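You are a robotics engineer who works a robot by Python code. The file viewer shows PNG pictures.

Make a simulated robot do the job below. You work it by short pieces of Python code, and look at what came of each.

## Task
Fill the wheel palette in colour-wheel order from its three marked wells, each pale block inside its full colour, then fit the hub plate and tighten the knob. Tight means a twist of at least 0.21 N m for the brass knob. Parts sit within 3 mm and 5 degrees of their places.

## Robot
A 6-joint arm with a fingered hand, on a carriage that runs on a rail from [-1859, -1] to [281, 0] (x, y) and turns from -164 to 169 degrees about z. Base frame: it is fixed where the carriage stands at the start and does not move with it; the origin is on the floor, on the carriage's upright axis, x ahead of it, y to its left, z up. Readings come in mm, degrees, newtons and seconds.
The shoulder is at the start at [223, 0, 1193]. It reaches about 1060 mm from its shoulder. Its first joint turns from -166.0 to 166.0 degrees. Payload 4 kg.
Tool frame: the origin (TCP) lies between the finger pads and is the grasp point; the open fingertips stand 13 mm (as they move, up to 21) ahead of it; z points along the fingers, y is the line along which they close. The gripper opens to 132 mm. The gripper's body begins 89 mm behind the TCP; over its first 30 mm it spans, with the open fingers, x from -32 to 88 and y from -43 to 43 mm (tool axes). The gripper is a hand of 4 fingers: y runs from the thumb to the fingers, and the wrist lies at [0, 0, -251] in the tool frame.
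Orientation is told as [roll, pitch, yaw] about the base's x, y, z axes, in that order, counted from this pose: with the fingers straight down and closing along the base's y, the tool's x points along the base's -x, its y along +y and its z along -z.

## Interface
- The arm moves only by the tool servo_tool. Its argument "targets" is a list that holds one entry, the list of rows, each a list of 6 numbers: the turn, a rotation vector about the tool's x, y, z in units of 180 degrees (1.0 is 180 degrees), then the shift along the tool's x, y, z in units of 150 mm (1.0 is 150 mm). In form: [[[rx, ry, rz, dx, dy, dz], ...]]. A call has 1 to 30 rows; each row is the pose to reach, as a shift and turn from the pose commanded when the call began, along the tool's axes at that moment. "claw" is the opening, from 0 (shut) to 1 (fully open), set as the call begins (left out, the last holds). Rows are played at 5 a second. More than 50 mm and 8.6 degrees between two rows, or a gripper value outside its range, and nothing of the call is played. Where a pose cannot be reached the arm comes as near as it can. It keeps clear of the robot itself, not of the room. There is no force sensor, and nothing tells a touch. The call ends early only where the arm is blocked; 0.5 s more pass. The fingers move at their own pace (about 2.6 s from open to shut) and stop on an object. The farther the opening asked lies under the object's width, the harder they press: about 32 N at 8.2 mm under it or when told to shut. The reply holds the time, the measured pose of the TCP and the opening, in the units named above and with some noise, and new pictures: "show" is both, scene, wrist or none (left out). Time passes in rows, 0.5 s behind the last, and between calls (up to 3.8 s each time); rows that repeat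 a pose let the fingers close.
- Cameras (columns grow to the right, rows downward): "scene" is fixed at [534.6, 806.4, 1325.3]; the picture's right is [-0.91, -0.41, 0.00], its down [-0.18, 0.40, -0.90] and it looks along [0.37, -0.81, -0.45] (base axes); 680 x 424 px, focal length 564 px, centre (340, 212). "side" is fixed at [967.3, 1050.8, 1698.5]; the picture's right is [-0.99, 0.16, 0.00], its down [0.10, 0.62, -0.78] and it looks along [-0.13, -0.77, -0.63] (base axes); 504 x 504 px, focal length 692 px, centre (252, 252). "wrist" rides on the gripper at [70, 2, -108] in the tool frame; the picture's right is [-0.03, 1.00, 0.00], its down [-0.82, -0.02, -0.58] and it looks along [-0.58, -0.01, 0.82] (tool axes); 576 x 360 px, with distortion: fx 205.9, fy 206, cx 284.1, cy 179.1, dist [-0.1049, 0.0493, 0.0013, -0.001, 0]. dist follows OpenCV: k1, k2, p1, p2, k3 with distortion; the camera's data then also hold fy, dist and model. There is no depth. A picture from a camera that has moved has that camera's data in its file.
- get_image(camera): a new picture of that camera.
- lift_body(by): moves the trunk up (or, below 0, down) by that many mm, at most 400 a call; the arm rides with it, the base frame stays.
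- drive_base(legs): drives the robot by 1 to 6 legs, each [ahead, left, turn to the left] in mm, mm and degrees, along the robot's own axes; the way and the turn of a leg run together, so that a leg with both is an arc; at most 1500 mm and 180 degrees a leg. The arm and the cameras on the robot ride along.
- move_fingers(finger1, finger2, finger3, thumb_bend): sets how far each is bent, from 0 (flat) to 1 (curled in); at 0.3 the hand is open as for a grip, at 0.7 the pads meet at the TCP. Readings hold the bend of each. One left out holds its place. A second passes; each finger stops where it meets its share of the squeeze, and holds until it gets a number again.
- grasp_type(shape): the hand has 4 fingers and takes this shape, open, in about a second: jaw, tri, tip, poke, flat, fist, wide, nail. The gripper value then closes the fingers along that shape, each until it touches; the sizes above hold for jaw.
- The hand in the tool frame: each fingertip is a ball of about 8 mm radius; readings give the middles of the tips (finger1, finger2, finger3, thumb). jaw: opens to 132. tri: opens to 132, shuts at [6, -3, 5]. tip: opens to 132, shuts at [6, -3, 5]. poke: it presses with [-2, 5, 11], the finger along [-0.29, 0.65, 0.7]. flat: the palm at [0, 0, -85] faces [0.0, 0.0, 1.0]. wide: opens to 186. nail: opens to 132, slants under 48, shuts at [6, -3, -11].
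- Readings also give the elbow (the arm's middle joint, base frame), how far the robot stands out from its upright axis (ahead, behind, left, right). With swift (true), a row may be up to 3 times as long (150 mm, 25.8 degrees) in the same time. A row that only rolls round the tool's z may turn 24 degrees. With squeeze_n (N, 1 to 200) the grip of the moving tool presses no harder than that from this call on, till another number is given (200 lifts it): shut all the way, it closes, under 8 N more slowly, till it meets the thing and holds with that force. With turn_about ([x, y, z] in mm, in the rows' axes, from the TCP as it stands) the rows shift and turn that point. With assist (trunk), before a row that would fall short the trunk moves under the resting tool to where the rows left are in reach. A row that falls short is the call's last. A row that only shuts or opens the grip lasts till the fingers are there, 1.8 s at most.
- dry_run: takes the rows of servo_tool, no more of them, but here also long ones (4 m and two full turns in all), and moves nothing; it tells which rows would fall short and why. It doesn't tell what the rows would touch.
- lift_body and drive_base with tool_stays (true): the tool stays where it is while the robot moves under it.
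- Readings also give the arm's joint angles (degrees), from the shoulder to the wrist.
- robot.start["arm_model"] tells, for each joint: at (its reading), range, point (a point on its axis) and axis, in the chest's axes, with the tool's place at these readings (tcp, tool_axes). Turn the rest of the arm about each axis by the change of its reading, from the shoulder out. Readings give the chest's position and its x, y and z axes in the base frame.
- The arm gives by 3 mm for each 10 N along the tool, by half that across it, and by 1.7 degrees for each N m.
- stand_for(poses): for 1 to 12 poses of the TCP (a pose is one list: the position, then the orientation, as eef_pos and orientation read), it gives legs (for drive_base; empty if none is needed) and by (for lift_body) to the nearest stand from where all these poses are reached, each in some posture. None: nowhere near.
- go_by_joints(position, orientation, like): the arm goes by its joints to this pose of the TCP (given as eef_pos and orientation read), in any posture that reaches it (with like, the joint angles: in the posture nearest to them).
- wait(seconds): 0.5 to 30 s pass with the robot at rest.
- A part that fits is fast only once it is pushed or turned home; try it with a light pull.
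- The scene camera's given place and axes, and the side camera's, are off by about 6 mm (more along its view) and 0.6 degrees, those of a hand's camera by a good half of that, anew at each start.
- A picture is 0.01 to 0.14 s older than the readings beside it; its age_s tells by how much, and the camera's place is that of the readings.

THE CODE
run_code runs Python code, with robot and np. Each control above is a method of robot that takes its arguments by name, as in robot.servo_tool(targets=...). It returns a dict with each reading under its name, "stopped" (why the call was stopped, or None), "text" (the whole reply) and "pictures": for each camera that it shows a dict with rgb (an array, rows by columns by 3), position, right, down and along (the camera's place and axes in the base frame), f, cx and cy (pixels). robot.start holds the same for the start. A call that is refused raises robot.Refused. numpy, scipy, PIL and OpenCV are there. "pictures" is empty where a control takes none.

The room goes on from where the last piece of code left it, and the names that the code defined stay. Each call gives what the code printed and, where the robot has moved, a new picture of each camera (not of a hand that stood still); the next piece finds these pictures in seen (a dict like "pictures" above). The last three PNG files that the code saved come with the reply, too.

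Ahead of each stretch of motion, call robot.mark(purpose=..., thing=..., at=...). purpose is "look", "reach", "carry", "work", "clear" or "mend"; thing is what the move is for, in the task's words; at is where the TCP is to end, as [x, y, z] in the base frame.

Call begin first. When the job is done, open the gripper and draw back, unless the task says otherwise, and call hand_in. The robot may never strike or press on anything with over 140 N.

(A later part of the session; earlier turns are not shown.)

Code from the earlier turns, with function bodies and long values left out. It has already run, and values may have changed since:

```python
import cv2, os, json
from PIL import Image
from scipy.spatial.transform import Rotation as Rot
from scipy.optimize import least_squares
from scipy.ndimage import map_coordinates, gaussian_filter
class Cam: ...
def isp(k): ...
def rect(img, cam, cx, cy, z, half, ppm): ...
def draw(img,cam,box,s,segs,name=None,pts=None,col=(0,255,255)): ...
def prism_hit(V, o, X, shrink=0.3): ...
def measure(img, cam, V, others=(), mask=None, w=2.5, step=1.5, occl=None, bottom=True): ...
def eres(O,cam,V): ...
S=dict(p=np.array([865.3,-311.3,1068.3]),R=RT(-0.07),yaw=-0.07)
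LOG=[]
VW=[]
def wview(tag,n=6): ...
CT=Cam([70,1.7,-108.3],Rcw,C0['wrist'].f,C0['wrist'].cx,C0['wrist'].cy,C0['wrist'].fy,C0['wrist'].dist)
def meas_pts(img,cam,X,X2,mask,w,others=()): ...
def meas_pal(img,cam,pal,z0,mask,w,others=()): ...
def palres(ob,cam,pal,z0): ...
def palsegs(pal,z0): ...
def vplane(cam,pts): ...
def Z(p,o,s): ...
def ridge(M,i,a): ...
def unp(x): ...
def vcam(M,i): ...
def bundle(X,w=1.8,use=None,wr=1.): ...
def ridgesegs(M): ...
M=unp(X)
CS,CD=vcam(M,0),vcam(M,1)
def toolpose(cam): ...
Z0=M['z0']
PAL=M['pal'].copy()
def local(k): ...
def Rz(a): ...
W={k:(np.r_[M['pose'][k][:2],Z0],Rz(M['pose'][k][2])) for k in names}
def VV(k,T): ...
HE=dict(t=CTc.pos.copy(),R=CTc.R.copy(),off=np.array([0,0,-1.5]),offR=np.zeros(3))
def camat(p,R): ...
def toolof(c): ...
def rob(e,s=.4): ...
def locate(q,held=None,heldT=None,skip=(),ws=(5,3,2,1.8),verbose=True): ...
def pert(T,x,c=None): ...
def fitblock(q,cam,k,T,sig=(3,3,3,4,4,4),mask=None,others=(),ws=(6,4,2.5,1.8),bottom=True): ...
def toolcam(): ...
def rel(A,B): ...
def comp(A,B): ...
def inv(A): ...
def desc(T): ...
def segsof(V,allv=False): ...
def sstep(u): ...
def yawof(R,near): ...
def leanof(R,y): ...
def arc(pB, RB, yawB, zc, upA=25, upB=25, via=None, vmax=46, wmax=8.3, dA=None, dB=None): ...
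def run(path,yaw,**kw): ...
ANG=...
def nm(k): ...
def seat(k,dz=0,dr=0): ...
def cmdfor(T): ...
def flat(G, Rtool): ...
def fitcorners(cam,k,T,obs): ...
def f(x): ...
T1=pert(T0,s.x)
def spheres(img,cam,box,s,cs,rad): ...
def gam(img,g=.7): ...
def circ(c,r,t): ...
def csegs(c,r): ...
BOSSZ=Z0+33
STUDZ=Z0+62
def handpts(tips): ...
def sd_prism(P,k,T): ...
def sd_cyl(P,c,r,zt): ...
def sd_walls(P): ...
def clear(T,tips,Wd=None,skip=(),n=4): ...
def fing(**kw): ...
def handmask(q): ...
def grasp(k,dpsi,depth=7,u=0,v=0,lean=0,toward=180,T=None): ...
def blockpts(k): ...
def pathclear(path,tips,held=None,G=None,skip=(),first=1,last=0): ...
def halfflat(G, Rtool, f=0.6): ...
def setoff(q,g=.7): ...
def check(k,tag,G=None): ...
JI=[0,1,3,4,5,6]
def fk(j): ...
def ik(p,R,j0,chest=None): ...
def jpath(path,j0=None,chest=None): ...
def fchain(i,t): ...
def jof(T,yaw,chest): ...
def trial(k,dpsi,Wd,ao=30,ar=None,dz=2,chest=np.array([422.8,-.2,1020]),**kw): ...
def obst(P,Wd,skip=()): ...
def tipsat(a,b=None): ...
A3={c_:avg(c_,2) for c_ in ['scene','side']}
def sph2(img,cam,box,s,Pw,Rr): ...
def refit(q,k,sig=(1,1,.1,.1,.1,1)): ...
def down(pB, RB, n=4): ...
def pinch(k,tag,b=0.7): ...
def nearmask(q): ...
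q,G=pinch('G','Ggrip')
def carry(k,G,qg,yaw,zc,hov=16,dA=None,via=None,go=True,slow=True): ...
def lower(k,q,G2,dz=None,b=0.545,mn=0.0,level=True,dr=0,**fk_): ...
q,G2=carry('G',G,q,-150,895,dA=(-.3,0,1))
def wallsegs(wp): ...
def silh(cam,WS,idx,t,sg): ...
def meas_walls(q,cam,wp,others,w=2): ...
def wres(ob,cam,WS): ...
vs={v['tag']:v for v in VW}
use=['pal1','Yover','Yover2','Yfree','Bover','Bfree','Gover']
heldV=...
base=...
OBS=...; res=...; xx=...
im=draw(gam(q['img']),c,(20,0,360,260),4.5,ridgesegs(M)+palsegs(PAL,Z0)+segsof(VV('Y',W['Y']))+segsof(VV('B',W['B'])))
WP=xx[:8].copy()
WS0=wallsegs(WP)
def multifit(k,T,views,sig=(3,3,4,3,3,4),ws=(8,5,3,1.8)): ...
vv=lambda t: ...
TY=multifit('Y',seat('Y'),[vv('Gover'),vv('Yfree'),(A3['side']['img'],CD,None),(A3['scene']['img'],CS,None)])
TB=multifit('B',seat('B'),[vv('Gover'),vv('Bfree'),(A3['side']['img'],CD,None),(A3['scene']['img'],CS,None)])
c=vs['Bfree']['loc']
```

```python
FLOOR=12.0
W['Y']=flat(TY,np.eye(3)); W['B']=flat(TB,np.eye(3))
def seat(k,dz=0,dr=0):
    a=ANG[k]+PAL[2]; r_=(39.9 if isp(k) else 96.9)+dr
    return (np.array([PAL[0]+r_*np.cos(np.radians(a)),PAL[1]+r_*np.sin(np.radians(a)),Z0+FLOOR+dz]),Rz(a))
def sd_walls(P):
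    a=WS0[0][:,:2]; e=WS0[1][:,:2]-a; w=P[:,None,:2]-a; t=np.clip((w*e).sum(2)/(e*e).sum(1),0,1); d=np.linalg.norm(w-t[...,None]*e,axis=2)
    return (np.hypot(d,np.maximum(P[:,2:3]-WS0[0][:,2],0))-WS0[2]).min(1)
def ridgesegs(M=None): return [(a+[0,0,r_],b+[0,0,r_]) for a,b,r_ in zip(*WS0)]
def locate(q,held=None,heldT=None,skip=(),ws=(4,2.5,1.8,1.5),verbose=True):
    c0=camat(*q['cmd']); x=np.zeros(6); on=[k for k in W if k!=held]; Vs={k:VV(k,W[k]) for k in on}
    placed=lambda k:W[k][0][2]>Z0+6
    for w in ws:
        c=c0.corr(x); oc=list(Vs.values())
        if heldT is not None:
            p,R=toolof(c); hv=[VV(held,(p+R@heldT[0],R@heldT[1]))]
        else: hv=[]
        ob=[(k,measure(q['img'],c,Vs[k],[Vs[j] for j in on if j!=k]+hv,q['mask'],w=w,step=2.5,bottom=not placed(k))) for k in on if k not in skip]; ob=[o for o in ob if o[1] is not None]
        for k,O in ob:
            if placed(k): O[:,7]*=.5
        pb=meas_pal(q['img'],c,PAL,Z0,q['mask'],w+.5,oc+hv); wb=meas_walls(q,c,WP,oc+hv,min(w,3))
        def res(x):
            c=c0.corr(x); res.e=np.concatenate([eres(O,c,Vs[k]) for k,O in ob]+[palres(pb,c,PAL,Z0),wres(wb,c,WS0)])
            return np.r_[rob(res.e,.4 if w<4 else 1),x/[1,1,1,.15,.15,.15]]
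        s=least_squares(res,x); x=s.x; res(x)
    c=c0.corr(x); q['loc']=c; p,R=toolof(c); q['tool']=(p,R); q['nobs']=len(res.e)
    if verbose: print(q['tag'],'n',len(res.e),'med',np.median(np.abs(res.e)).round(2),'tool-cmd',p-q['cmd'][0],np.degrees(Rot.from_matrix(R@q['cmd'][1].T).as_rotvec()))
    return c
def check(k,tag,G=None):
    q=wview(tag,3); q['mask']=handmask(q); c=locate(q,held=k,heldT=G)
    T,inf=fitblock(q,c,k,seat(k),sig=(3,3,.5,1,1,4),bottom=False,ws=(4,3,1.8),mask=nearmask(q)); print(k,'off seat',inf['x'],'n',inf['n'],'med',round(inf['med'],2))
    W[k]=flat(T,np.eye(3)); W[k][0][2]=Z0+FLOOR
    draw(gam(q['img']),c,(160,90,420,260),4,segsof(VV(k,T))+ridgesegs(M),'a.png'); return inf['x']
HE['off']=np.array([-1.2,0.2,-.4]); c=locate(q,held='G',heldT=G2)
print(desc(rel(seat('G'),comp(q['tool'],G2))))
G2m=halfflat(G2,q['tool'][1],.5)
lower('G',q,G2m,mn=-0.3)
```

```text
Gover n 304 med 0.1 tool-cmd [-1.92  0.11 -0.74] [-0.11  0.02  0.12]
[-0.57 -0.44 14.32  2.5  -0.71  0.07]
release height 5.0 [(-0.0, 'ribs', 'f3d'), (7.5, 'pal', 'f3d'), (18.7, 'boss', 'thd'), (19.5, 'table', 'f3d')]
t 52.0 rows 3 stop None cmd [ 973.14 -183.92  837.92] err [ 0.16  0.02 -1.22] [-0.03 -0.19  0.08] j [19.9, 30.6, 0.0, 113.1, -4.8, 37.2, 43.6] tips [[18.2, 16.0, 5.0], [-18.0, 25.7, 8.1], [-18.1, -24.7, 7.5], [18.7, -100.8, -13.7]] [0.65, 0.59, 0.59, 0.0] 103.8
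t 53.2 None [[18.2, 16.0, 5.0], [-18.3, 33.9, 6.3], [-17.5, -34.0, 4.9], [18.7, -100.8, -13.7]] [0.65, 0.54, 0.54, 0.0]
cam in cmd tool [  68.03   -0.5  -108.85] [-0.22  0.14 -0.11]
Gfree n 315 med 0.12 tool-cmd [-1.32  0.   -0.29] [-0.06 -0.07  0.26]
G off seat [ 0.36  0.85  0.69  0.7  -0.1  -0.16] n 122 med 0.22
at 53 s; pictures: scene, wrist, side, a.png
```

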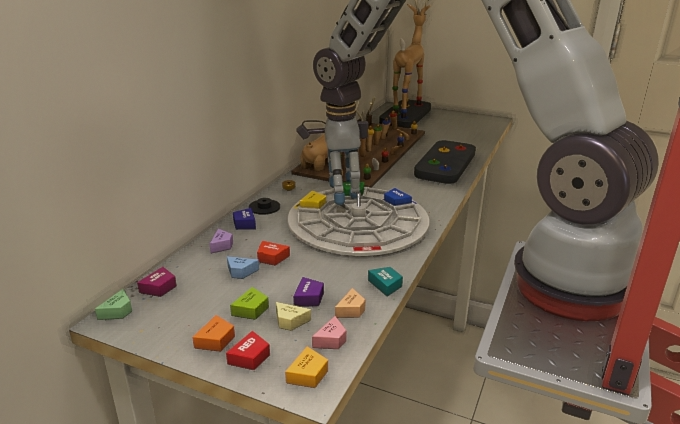

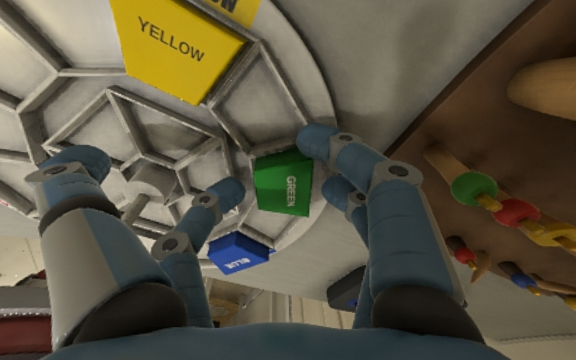

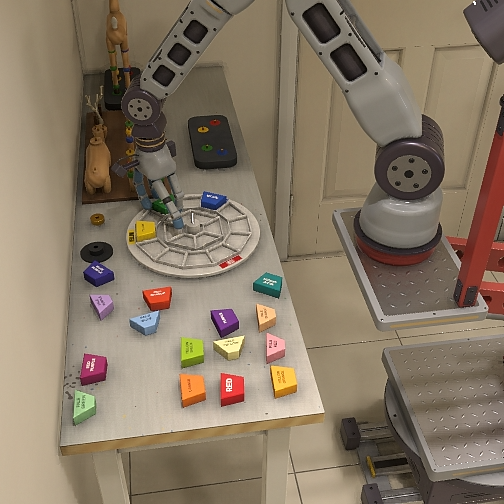

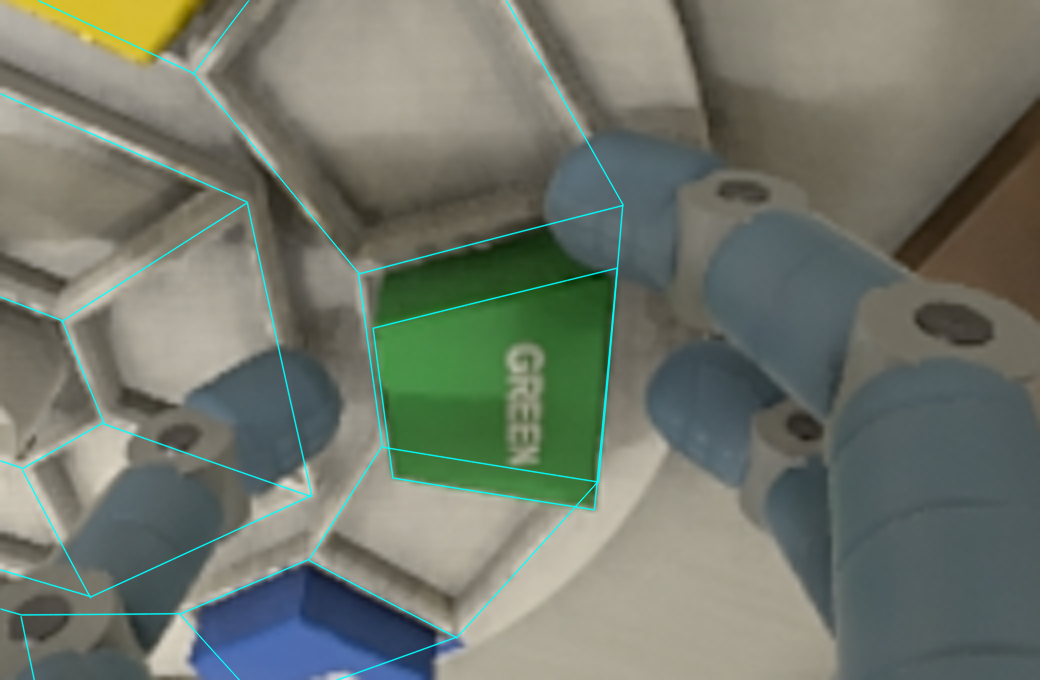

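```python
def tipsnow(): return LOG[-1][2]['fingertips']
def reach(k,dpsi,yaw,zc,hov=(0,0,40),go=True,dA=None,via=None,**kw):
    kw.setdefault('depth',6)
    Tg=grasp(k,dpsi,**kw); pG_,RG_=cmdfor(Tg); yaw=yawof(RG_,yaw)
    path=arc(pG_+hov,RG_,yaw,zc,upA=24,upB=3,dA=dA,via=via); pc=pathclear(path,tipsnow(),first=1); J=jpath(path)
    print('rows',len(path),'clear',pc,'at grip',clear(Tg,tipsnow(),skip=[k]),'jmin',J.min(0)[JI].round(),'jmax',J.max(0)[JI].round())
    if not go: return path
    assert pc[0]>1.5 and J[:,3].max()<146 and np.abs(J[:,6]).max()<170
    robot.mark(purpose='reach',thing=nm(k),at=[float(v) for v in pG_])
    r=run(path,yaw)
    q=wview(k+'hover',3); q['mask']=handmask(q); c=locate(q); inf=refit(q,k); print('refit',inf['x'],inf['n']); setoff(q,.8)
    return q
def take(k,dpsi,mn=0.5,**kw):
    kw.setdefault('depth',6)
    Tg=grasp(k,dpsi,**kw); pG_,RG_=cmdfor(Tg); path=down(pG_,RG_,4); cl=clear(Tg,tipsnow(),skip=[k]); pc=pathclear(path,tipsnow(),first=0); print(cl,pc); assert cl[0][0]>mn
    r=run(path,S['yaw'])
    return pinch(k,k+'grip')
for lean,tw,u in [(0,180,3),(2,180,3),(3,135,3),(4,131,3),(5,120,3)]:
    Tg=grasp('BP',90,depth=6,u=u,lean=lean,toward=tw); Gx=rel(Tg,W['BP']); print(lean,tw,u,clear(Tg,tipsnow(),skip=['BP']),clear(comp(seat('BP',3),inv(Gx)),[tipsnow()[0],[-18,28,7.8],[-18,-22,7.8],tipsnow()[3]],skip=['BP']))
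```

```text
0 180 3 [(4.3, 'wall', 'f2p'), (8.0, 'table', 'f2d'), (8.1, 'ribs', 'thd'), (16.0, 'pal', 'thd')] [(1.9, 'ribs', 'f2d'), (9.5, 'pal', 'f2d'), (16.7, 'B', 'f2d'), (21.5, 'table', 'f2d')]
2 180 3 [(4.8, 'ribs', 'thd'), (6.3, 'wall', 'f2p'), (8.5, 'table', 'f3d'), (12.5, 'pal', 'thd')] [(1.4, 'ribs', 'f3d'), (8.9, 'pal', 'f3d'), (16.8, 'B', 'f2d'), (20.9, 'table', 'f3d')]
3 135 3 [(5.9, 'ribs', 'thd'), (6.4, 'wall', 'f2p'), (7.4, 'table', 'f1d'), (13.7, 'pal', 'thd')] [(1.9, 'ribs', 'f3d'), (9.4, 'pal', 'f3d'), (16.7, 'B', 'f2d'), (21.4, 'table', 'f3d')]
4 131 3 [(5.6, 'ribs', 'thd'), (6.7, 'table', 'f1d'), (6.9, 'wall', 'f2p'), (13.4, 'pal', 'thd')] [(1.8, 'ribs', 'f2d'), (9.5, 'pal', 'f2d'), (16.7, 'B', 'f2d'), (21.5, 'table', 'f2d')]
5 120 3 [(5.9, 'table', 'f1d'), (6.6, 'ribs', 'thd'), (6.7, 'wall', 'f2p'), (14.5, 'pal', 'thd')] [(1.4, 'ribs', 'f2d'), (8.9, 'pal', 'f1d'), (16.7, 'B', 'f2d'), (20.9, 'table', 'f1d')]
at 53 s; pictures: none, as the robot has not moved
```

```python
q=reach('BP',90,-49,895,hov=(-15,0,42),u=3,lean=1)
q,G=take('BP',90,u=3,lean=1)
```

```text
rows 16 clear (8.5, 'G', 'f1d', 1) at grip [(5.3, 'wall', 'f2p'), (6.5, 'ribs', 'thd'), (8.4, 'table', 'f2d'), (14.2, 'pal', 'thd')] jmin [ -1.  26. 100.  -5.  39. -40.] jmax [ 20.  34. 112.  -0.  47.  43.]
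t 56.8 rows 16 stop None cmd [1076.05   10.87  867.34] err [-1.75  0.83  0.66] [-0.06 -0.14 -0.24] j [-1.3, 33.9, 0.0, 100.6, -0.1, 44.5, -39.8] tips [[18.2, 16.0, 5.0], [-18.3, 33.9, 6.3], [-17.5, -34.0, 4.9], [18.7, -100.8, -13.7]] [0.65, 0.54, 0.54, 0.0] 103.8
cam in cmd tool [  72.33   -0.1  -107.18] [-0.06 -0.15  0.07]
BPhover n 314 med 0.14 tool-cmd [-1.11  0.64  0.16] [ 0.16 -0.17  0.14]
refit [ 0.04  0.04  0.01  0.01  0.01 -0.29] 87
[(5.1, 'wall', 'f2p'), (6.4, 'ribs', 'thd'), (8.4, 'table', 'f2d'), (14.2, 'pal', 'thd')] (4.3, 'BP', 'f2d', 3)
t 58.1 rows 4 stop None cmd [1090.57   10.48  824.68] err [-1.87  1.92 -1.18] [-0.07 -0.14 -0.05] j [-1.3, 39.1, 0.0, 98.7, -0.1, 41.1, -39.7] tips [[18.2, 16.0, 5.0], [-18.3, 33.9, 6.3], [-17.5, -34.0, 4.9], [18.7, -100.8, -13.7]] [0.65, 0.54, 0.54, 0.0] 103.8
t 59.4 None [[18.2, 16.0, 5.0], [-18.4, 25.0, 7.7], [-18.9, -27.2, 7.8], [18.7, -100.8, -13.7]] [0.65, 0.59, 0.58, 0.0]
cam in cmd tool [  73.19    0.52 -107.64] [-0.1  -0.19 -0.12]
BPgrip n 204 med 0.16 tool-cmd [-1.4   1.62 -0.64] [ 0.23 -0.11  0.18]
moved [ 3.45  0.1   0.21 -0.02  0.55  0.26] 179 0.19 in hand [-18.84  -1.13  21.08 179.52   0.32 -90.18]
tips in block [array([-26.06,  -0.47,  13.52]), array([26.14, -0.13, 13.14])]
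at 59 s; pictures: scene, wrist, side, b.png
```

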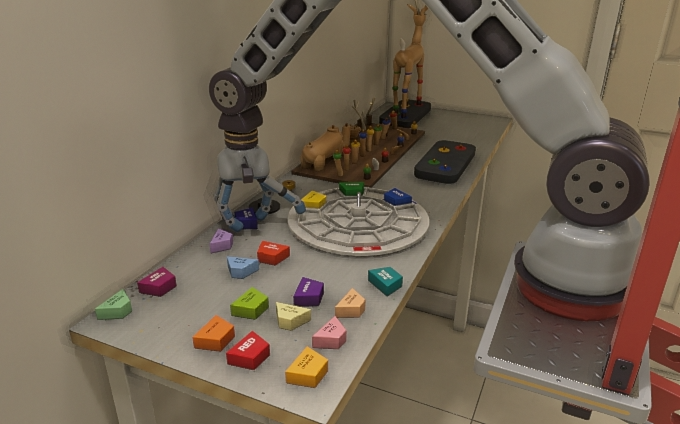

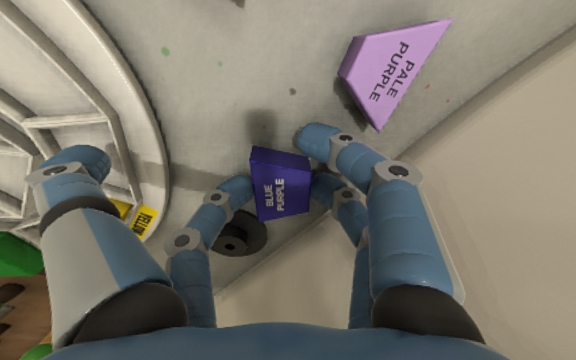

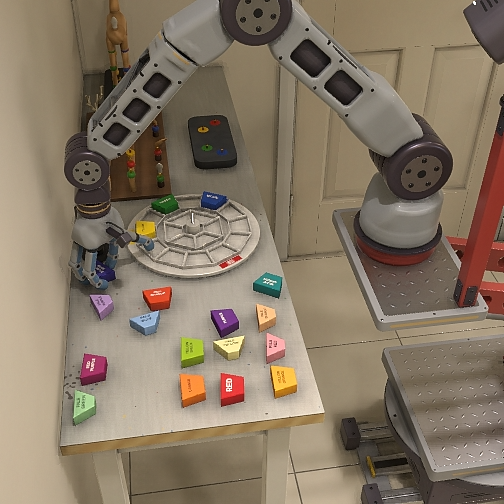

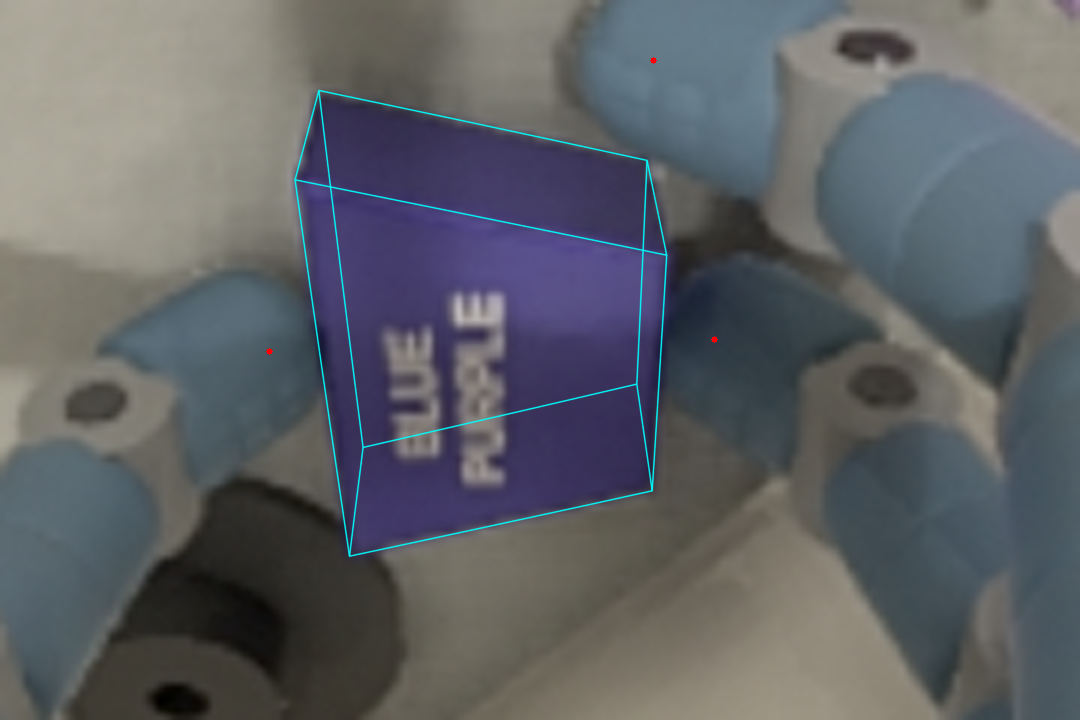

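```python
def okover(q):
    e=q['err']; return np.abs(e[:3]).max()<3 and np.abs(e[3:]).max()<4.5 and q['inf']['med']<.3 and q['inf']['n']>90
HE['off']=np.array([-1.2,0.5,-.3])
q,G2=carry('BP',G,q,-60,905,dA=(-.2,0,1))
if okover(q): lower('BP',q,halfflat(G2,q['tool'][1],.5),mn=0,b=0.54)
```

```text
rows 14 clear (7.3, 'B', 'held', 13) jmin [ -1.   9.  98.  -0.  25. -55.] jmax [ 25.  39. 141.   1.  46. -40.]
t 62.6 rows 14 stop None cmd [ 815.37 -141.69  852.13] err [-0.47  0.39 -0.03] [0.19 0.04 0.01] j [24.9, 13.9, 0.0, 140.8, 1.5, 24.6, -56.1] tips [[18.2, 16.0, 5.0], [-18.3, 24.7, 8.0], [-17.9, -25.7, 7.6], [18.7, -100.8, -13.7]] [0.65, 0.59, 0.58, 0.0] 103.8
cam in cmd tool [  71.46   -0.12 -107.76] [-0.26  0.08  0.05]
slip [ 0.23 -0.26  0.27 -1.06  0.1  -0.35] 173 0.19
BPover n 371 med 0.14 tool-cmd [-0.49 -0.14 -0.8 ] [ 0.2  -0.06  0.07]
block vs hover [-0.25  0.26 -0.3  -1.3   0.67 -0.38]
tips in block [array([-25.98,  -0.4 ,  12.9 ]), array([24.42, -0.66, 13.1 ])]
release height 2.5 [(-0.0, 'ribs', 'f3d'), (7.6, 'pal', 'f3d'), (17.5, 'B', 'f2d'), (19.6, 'table', 'f3d')]
t 63.6 rows 3 stop None cmd [ 815.04 -141.36  838.83] err [-1.64 -0.64 -1.13] [0.02 0.09 0.16] j [24.9, 16.0, 0.0, 141.3, 1.6, 22.2, -56.8] tips [[18.2, 16.0, 5.0], [-18.3, 24.7, 8.0], [-17.9, -25.7, 7.6], [18.7, -100.8, -13.7]] [0.65, 0.59, 0.58, 0.0] 103.8
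t 64.9 None [[18.2, 16.0, 5.0], [-18.0, 32.7, 5.8], [-18.1, -34.7, 5.2], [18.7, -100.8, -13.7]] [0.65, 0.55, 0.54, 0.0]
cam in cmd tool [  70.67   -0.19 -107.38] [-0.1   0.01 -0.21]
BPfree n 402 med 0.16 tool-cmd [-0.23 -0.37 -0.94] [ 0.11 -0.07  0.22]
BP off seat [ 0.21  0.68 -0.47  0.04 -0.04  0.23] n 125 med 0.19
at 65 s; pictures: scene, wrist, side, b.png, a.png
```

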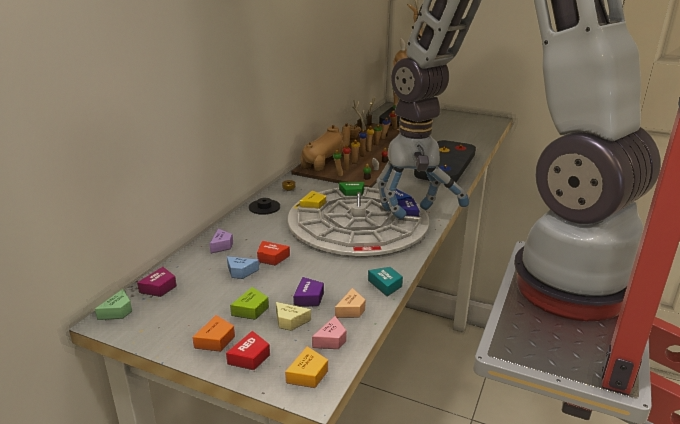

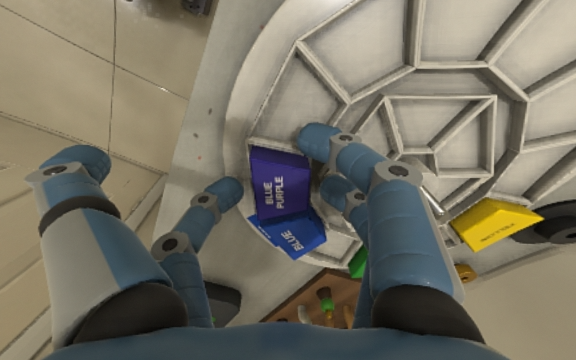

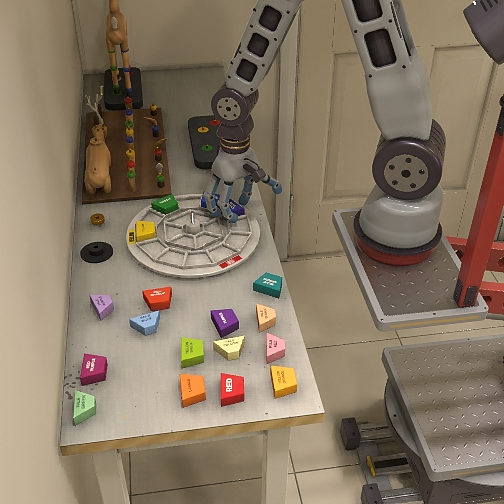

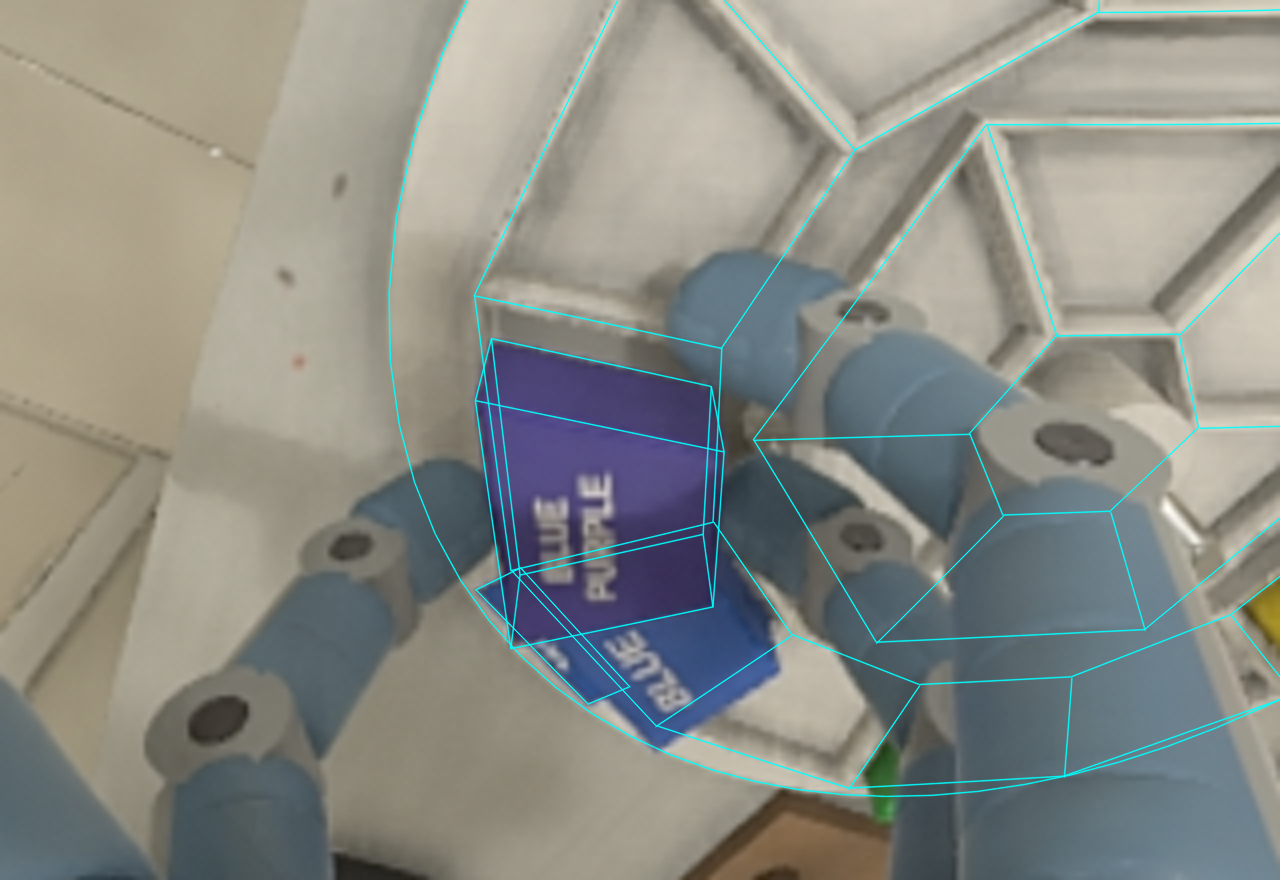

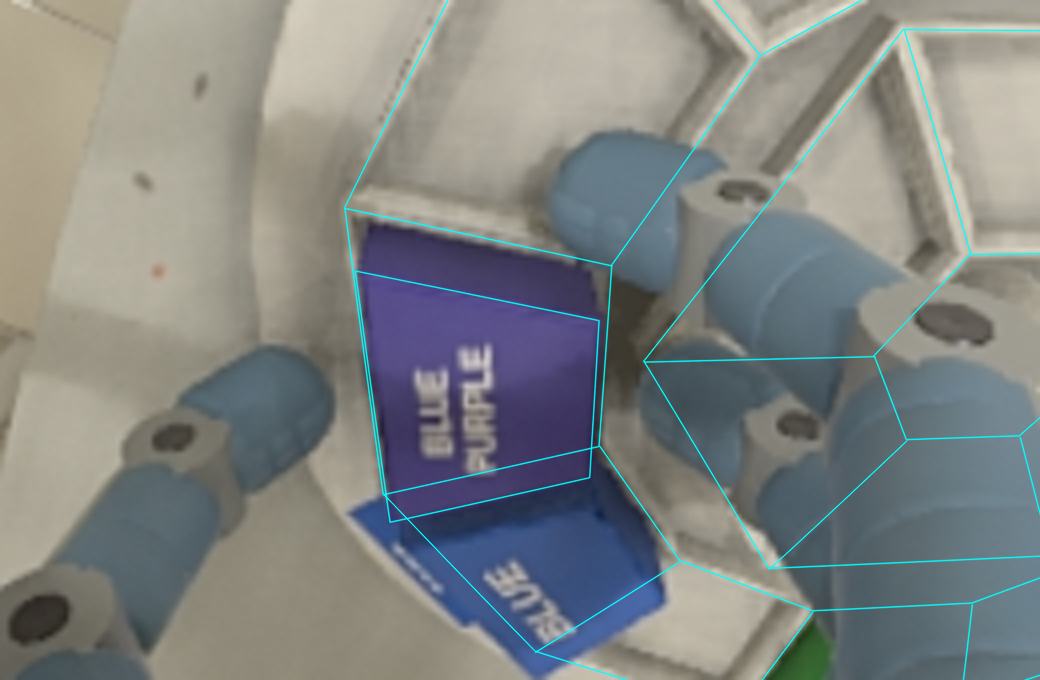

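```python
HE['off']=np.array([-0.6,0.5,-.2])
q=reach('RP',0,-6,905,hov=(-12,0,42),u=0.5)
r=fing(finger1=0.0,finger2=0.525,finger3=0.525)
q,G=take('RP',0,u=0.5)
```

```text
rows 16 clear (13.2, 'BP', 'f3d', 1) at grip [(8.5, 'table', 'f2d'), (12.4, 'pG', 'f2d'), (13.5, 'pB', 'thd'), (15.8, 'wall', 'box')] jmin [-23.   8.  88.   0.  24. -61.] jmax [ 25.  40. 141.   1.  53. -50.]
t 68.6 rows 16 stop None cmd [1076.19  244.46  867.08] err [-0.49  0.94 -0.38] [-0.17  0.17 -0.11] j [-23.5, 40.3, 0.0, 88.3, -0.1, 51.7, -60.6] tips [[18.2, 16.0, 5.0], [-17.5, 33.3, 5.4], [-19.0, -34.7, 4.8], [18.7, -100.8, -13.7]] [0.65, 0.54, 0.54, 0.0] 103.8
cam in cmd tool [  72.05    3.87 -106.93] [0.25 0.02 0.02]
RPhover n 332 med 0.14 tool-cmd [-0.27  2.43 -0.22] [-0.06 -0.04  0.11]
refit [ 0.19 -0.    0.01  0.   -0.   -0.66] 60
t 69.9 None [[17.6, 34.3, 8.5], [-18.2, 37.1, 5.5], [-18.0, -37.9, 5.1], [18.7, -100.8, -13.7]] [0.53, 0.52, 0.52, 0.0]
[(5.8, 'table', 'f1d'), (9.6, 'pG', 'f2d'), (13.0, 'pB', 'thd'), (15.6, 'wall', 'box')] (5.8, 'table', 'f1d', 3)
t 71.3 rows 4 stop None cmd [1088.13  243.09  825.09] err [-2.13  0.71 -0.79] [-0.26  0.18  0.05] j [-22.9, 44.6, 0.0, 87.3, -0.1, 48.4, -60.7] tips [[18.0, 59.3, 5.6], [-18.2, 37.1, 5.5], [-18.0, -37.9, 5.1], [18.7, -100.8, -13.7]] [0.39, 0.52, 0.52, 0.0] 146.1
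t 72.6 None [[17.7, 82.6, -2.0], [-17.8, 30.6, 8.2], [-18.1, -28.7, 8.0], [18.7, -100.8, -13.7]] [0.22, 0.56, 0.57, 0.0]
cam in cmd tool [  72.87    2.5  -107.82] [ 0.15  0.06 -0.17]
code38:25: RuntimeWarning: invalid value encountered in cast
  ok&=~q['mask'][np.clip(uv[:,1].round().astype(int),0,359),np.clip(uv[:,0].round().astype(int),0,575)]
RPgrip n 266 med 0.17 tool-cmd [-1.34  1.08 -0.72] [ 0.06 -0.    0.21]
moved [-0.01  0.05  0.53  0.01  2.47  0.99] 109 0.17 in hand [-17.65   1.08  20.91 179.99  -2.31 179.12]
tips in block [array([ 0.09, 29.51, 12.73]), array([ -0.53, -29.78,  12.89])]
at 73 s; pictures: scene, wrist, side, b.png
```

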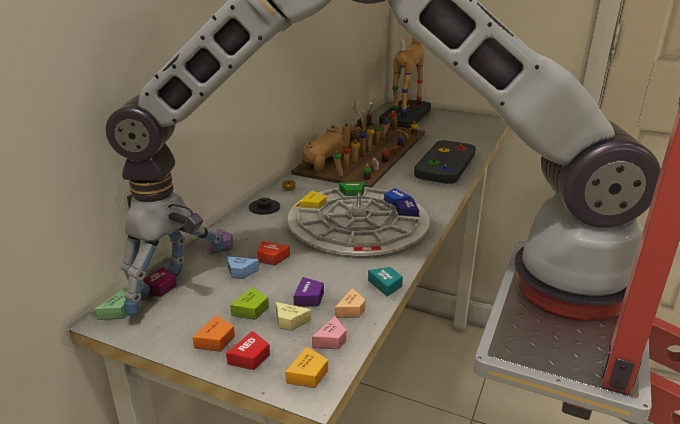

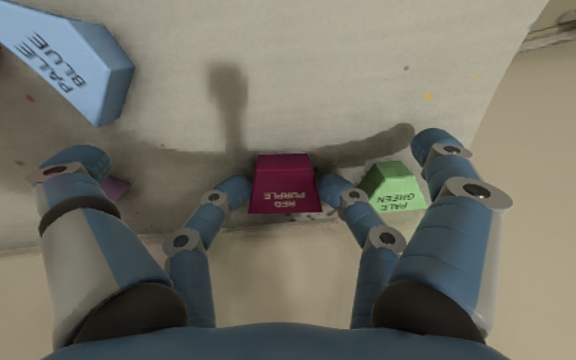

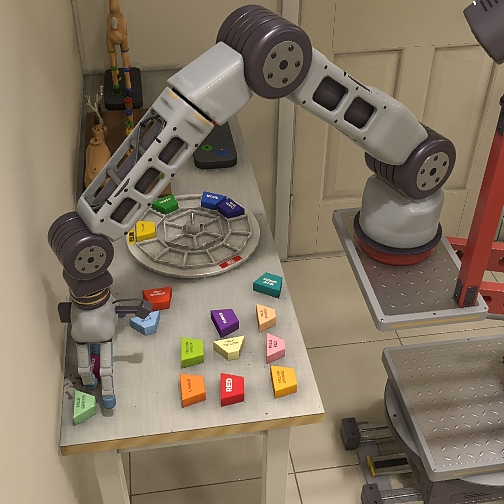

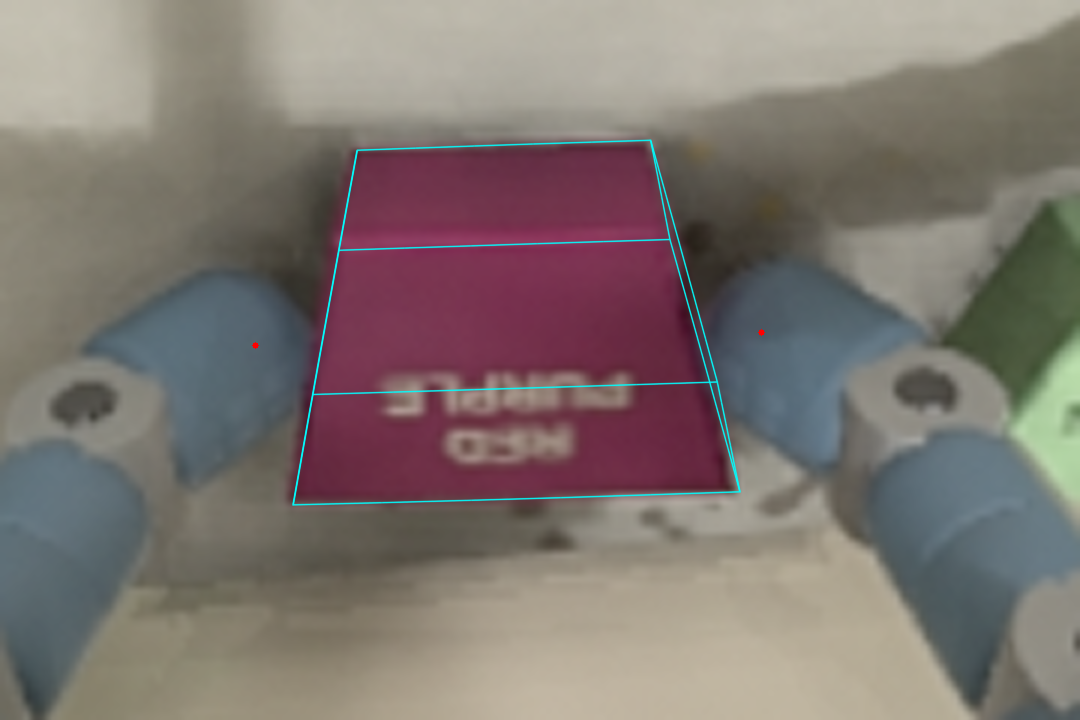

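```python
import warnings; warnings.filterwarnings('ignore')
HE['off']=np.array([-0.6,0.2,-.6])
q['read']=dict(q['read']); q['read']['fingertips']=[[18,102,-13.3]]+q['read']['fingertips'][1:]
q,G2=carry('RP',G,q,-210,900,dA=(-.2,0,1))
```

```text
rows 29 clear (8.3, 'ribs', 'held', 28) jmin [-23.  10.  87.  -0.  26. -61.] jmax [ 12.  44. 140.   0.  52. 109.]
Traceback (most recent call last):
  File "code45", line 5, in <module>
    q,G2=carry('RP',G,q,-210,900,dA=(-.2,0,1))
         ~~~~~^^^^^^^^^^^^^^^^^^^^^^^^^^^^^^^^
  File "code37", line 12, in carry
    r=run(path,yawof(RB,yaw))
  File "code19", line 28, in run
    assert d.startswith('every row is in reach'),d
           ~~~~~~~~~~~~^^^^^^^^^^^^^^^^^^^^^^^^^
AssertionError: would fall short: row 25, 26, 27, 28, 29 (row 25: joint 6 at its end (1 is at the shoulder); short by 7.0 mm and 90.0 degrees; another posture of the arm reaches the last pose; with assist the robot looks for a place from which the rows are in reach)
fingertips at the last pose, as now bent (base frame): [[812.0, -150.0, 854.0], [808.0, -86.0, 844.0], [838.0, -36.0, 844.0], [907.0, 7.0, 866.0]]
at 73 s; pictures: scene, wrist, side
```

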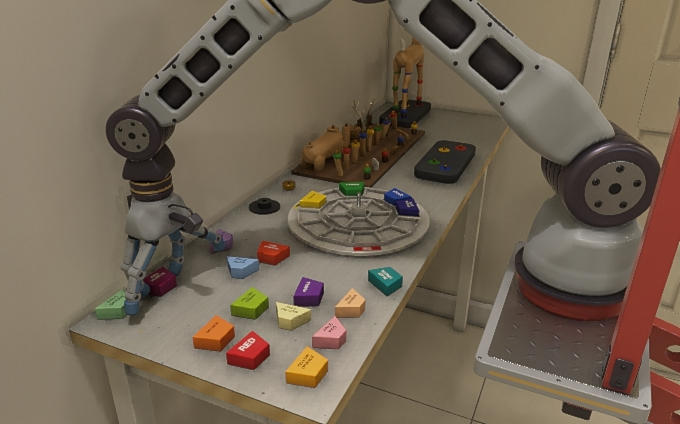

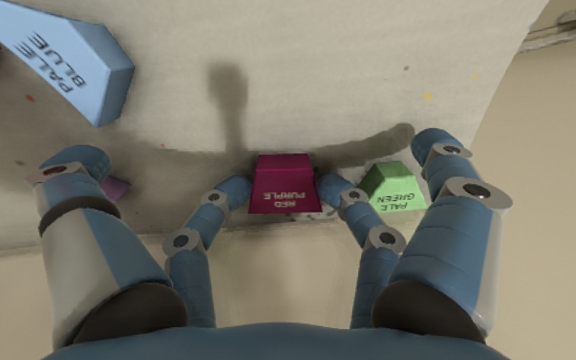

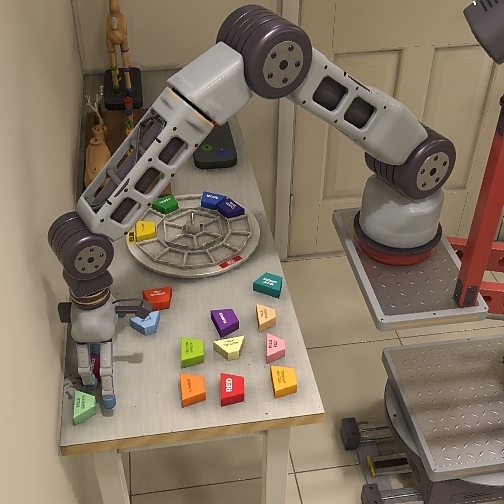

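```python
def rows_of(path):
    out=[]; prev=np.zeros(3)
    for p,R in path:
        rv=Rot.from_matrix(S['R'].T@R).as_rotvec(); n=np.linalg.norm(rv)
        if n>1:
            alt=rv*(1-2*np.pi/n)
            if np.linalg.norm(alt-prev)<np.linalg.norm(rv-prev): rv=alt
        prev=rv; out.append([float(v) for v in np.r_[rv/np.pi,S['R'].T@(p-S['p'])/150]])
    return out
q,G2=carry('RP',G,q,-210,900,dA=(-.2,0,1))
```

```text
rows 29 clear (8.3, 'ribs', 'held', 28) jmin [-23.  10.  87.  -0.  26. -61.] jmax [ 12.  44. 140.   0.  52. 109.]
t 78.8 rows 29 stop None cmd [839.55 -69.88 852.45] err [-1.05  0.08 -0.95] [-0.01  0.15  0.1 ] j [11.6, 14.4, 0.0, 140.1, -0.1, 25.6, 109.2] tips [[18.2, 91.4, -6.8], [-17.8, 30.6, 8.2], [-18.2, -28.2, 8.8], [18.7, -100.8, -13.7]] [0.13, 0.56, 0.57, 0.0] 177.7
cam in cmd tool [  68.8     3.02 -105.41] [-0.02 -0.12 -0.13]
slip [ 0.11  0.01  0.29 -0.57  0.65 -0.25] 111 0.14
RPover n 491 med 0.16 tool-cmd [-0.69 -0.03 -1.79] [0.07 0.   0.23]
block vs hover [-0.74  0.14 -0.83 -0.54  2.95 -0.13]
tips in block [array([-0.1 , 29.54, 12.74]), array([ -0.31, -29.25,  11.51])]
at 79 s; pictures: scene, wrist, side, b.png
```

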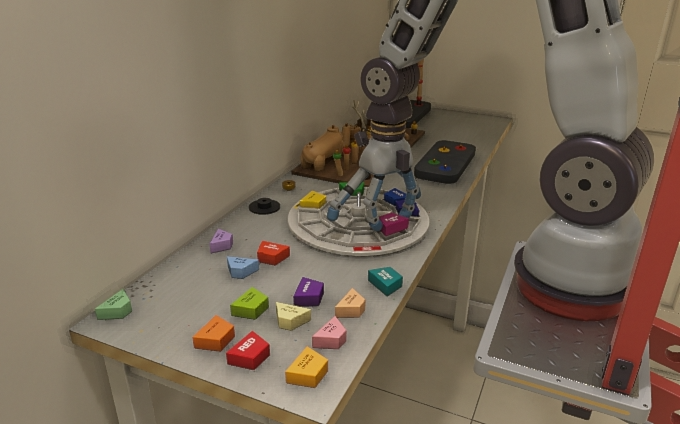

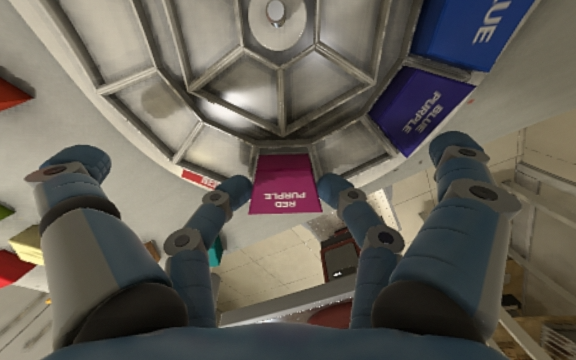

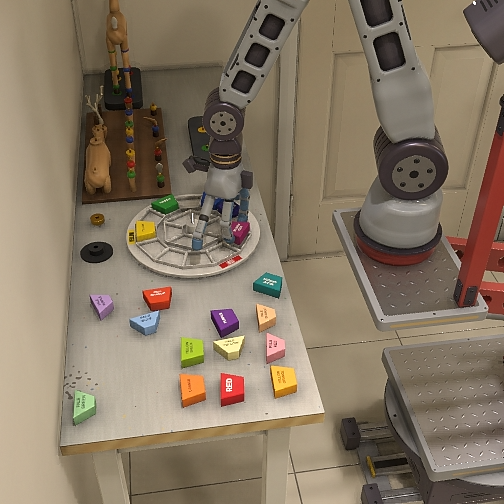

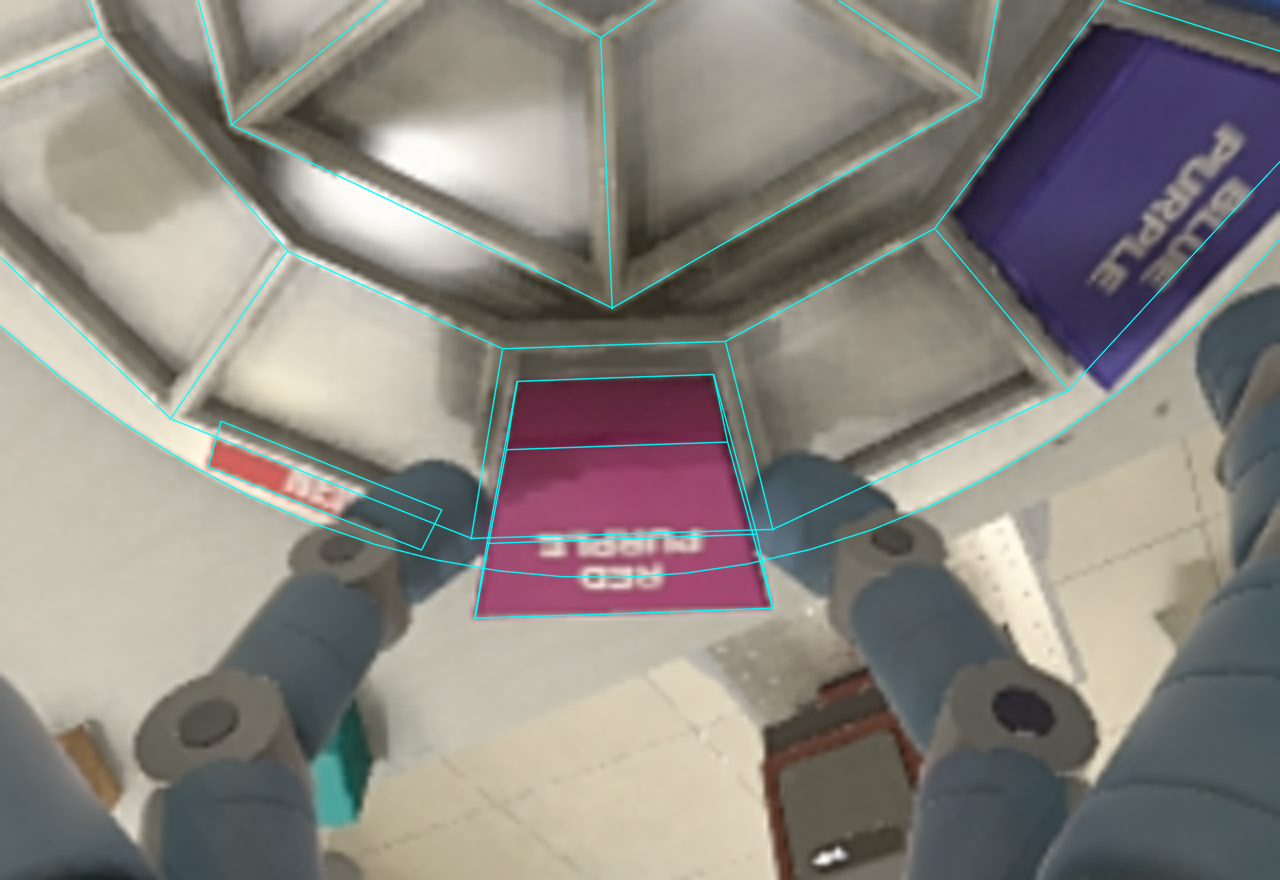

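```python
lower('RP',q,G2,mn=0,b=0.53,finger1=0.0)
```

```text
release height 4.0 [(0.3, 'ribs', 'f3d'), (3.6, 'BP', 'f1d'), (8.1, 'pal', 'f3d'), (20.1, 'table', 'f3d')]
t 79.7 rows 3 stop None cmd [839.78 -69.69 841.06] err [-0.78  1.29 -1.76] [ 0.   -0.05 -0.14] j [11.4, 16.0, 0.0, 140.5, -0.2, 23.6, 109.4] tips [[18.2, 91.4, -6.8], [-17.8, 30.6, 8.2], [-18.2, -28.2, 8.8], [18.7, -100.8, -13.7]] [0.13, 0.56, 0.57, 0.0] 177.7
t 81.0 None [[18.3, 98.8, -10.0], [-17.6, 37.6, 6.2], [-18.7, -36.2, 6.1], [18.7, -100.8, -13.7]] [0.06, 0.52, 0.53, 0.0]
cam in cmd tool [  68.12    2.61 -107.2 ] [0.   0.07 0.  ]
RPfree n 511 med 0.17 tool-cmd [-0.96  0.75 -0.97] [-0.03 -0.11  0.08]
RP off seat [ 1.35 -0.09 -0.33 -0.24  2.39 -1.34] n 79 med 0.09
at 81 s; pictures: scene, wrist, side, a.png
```

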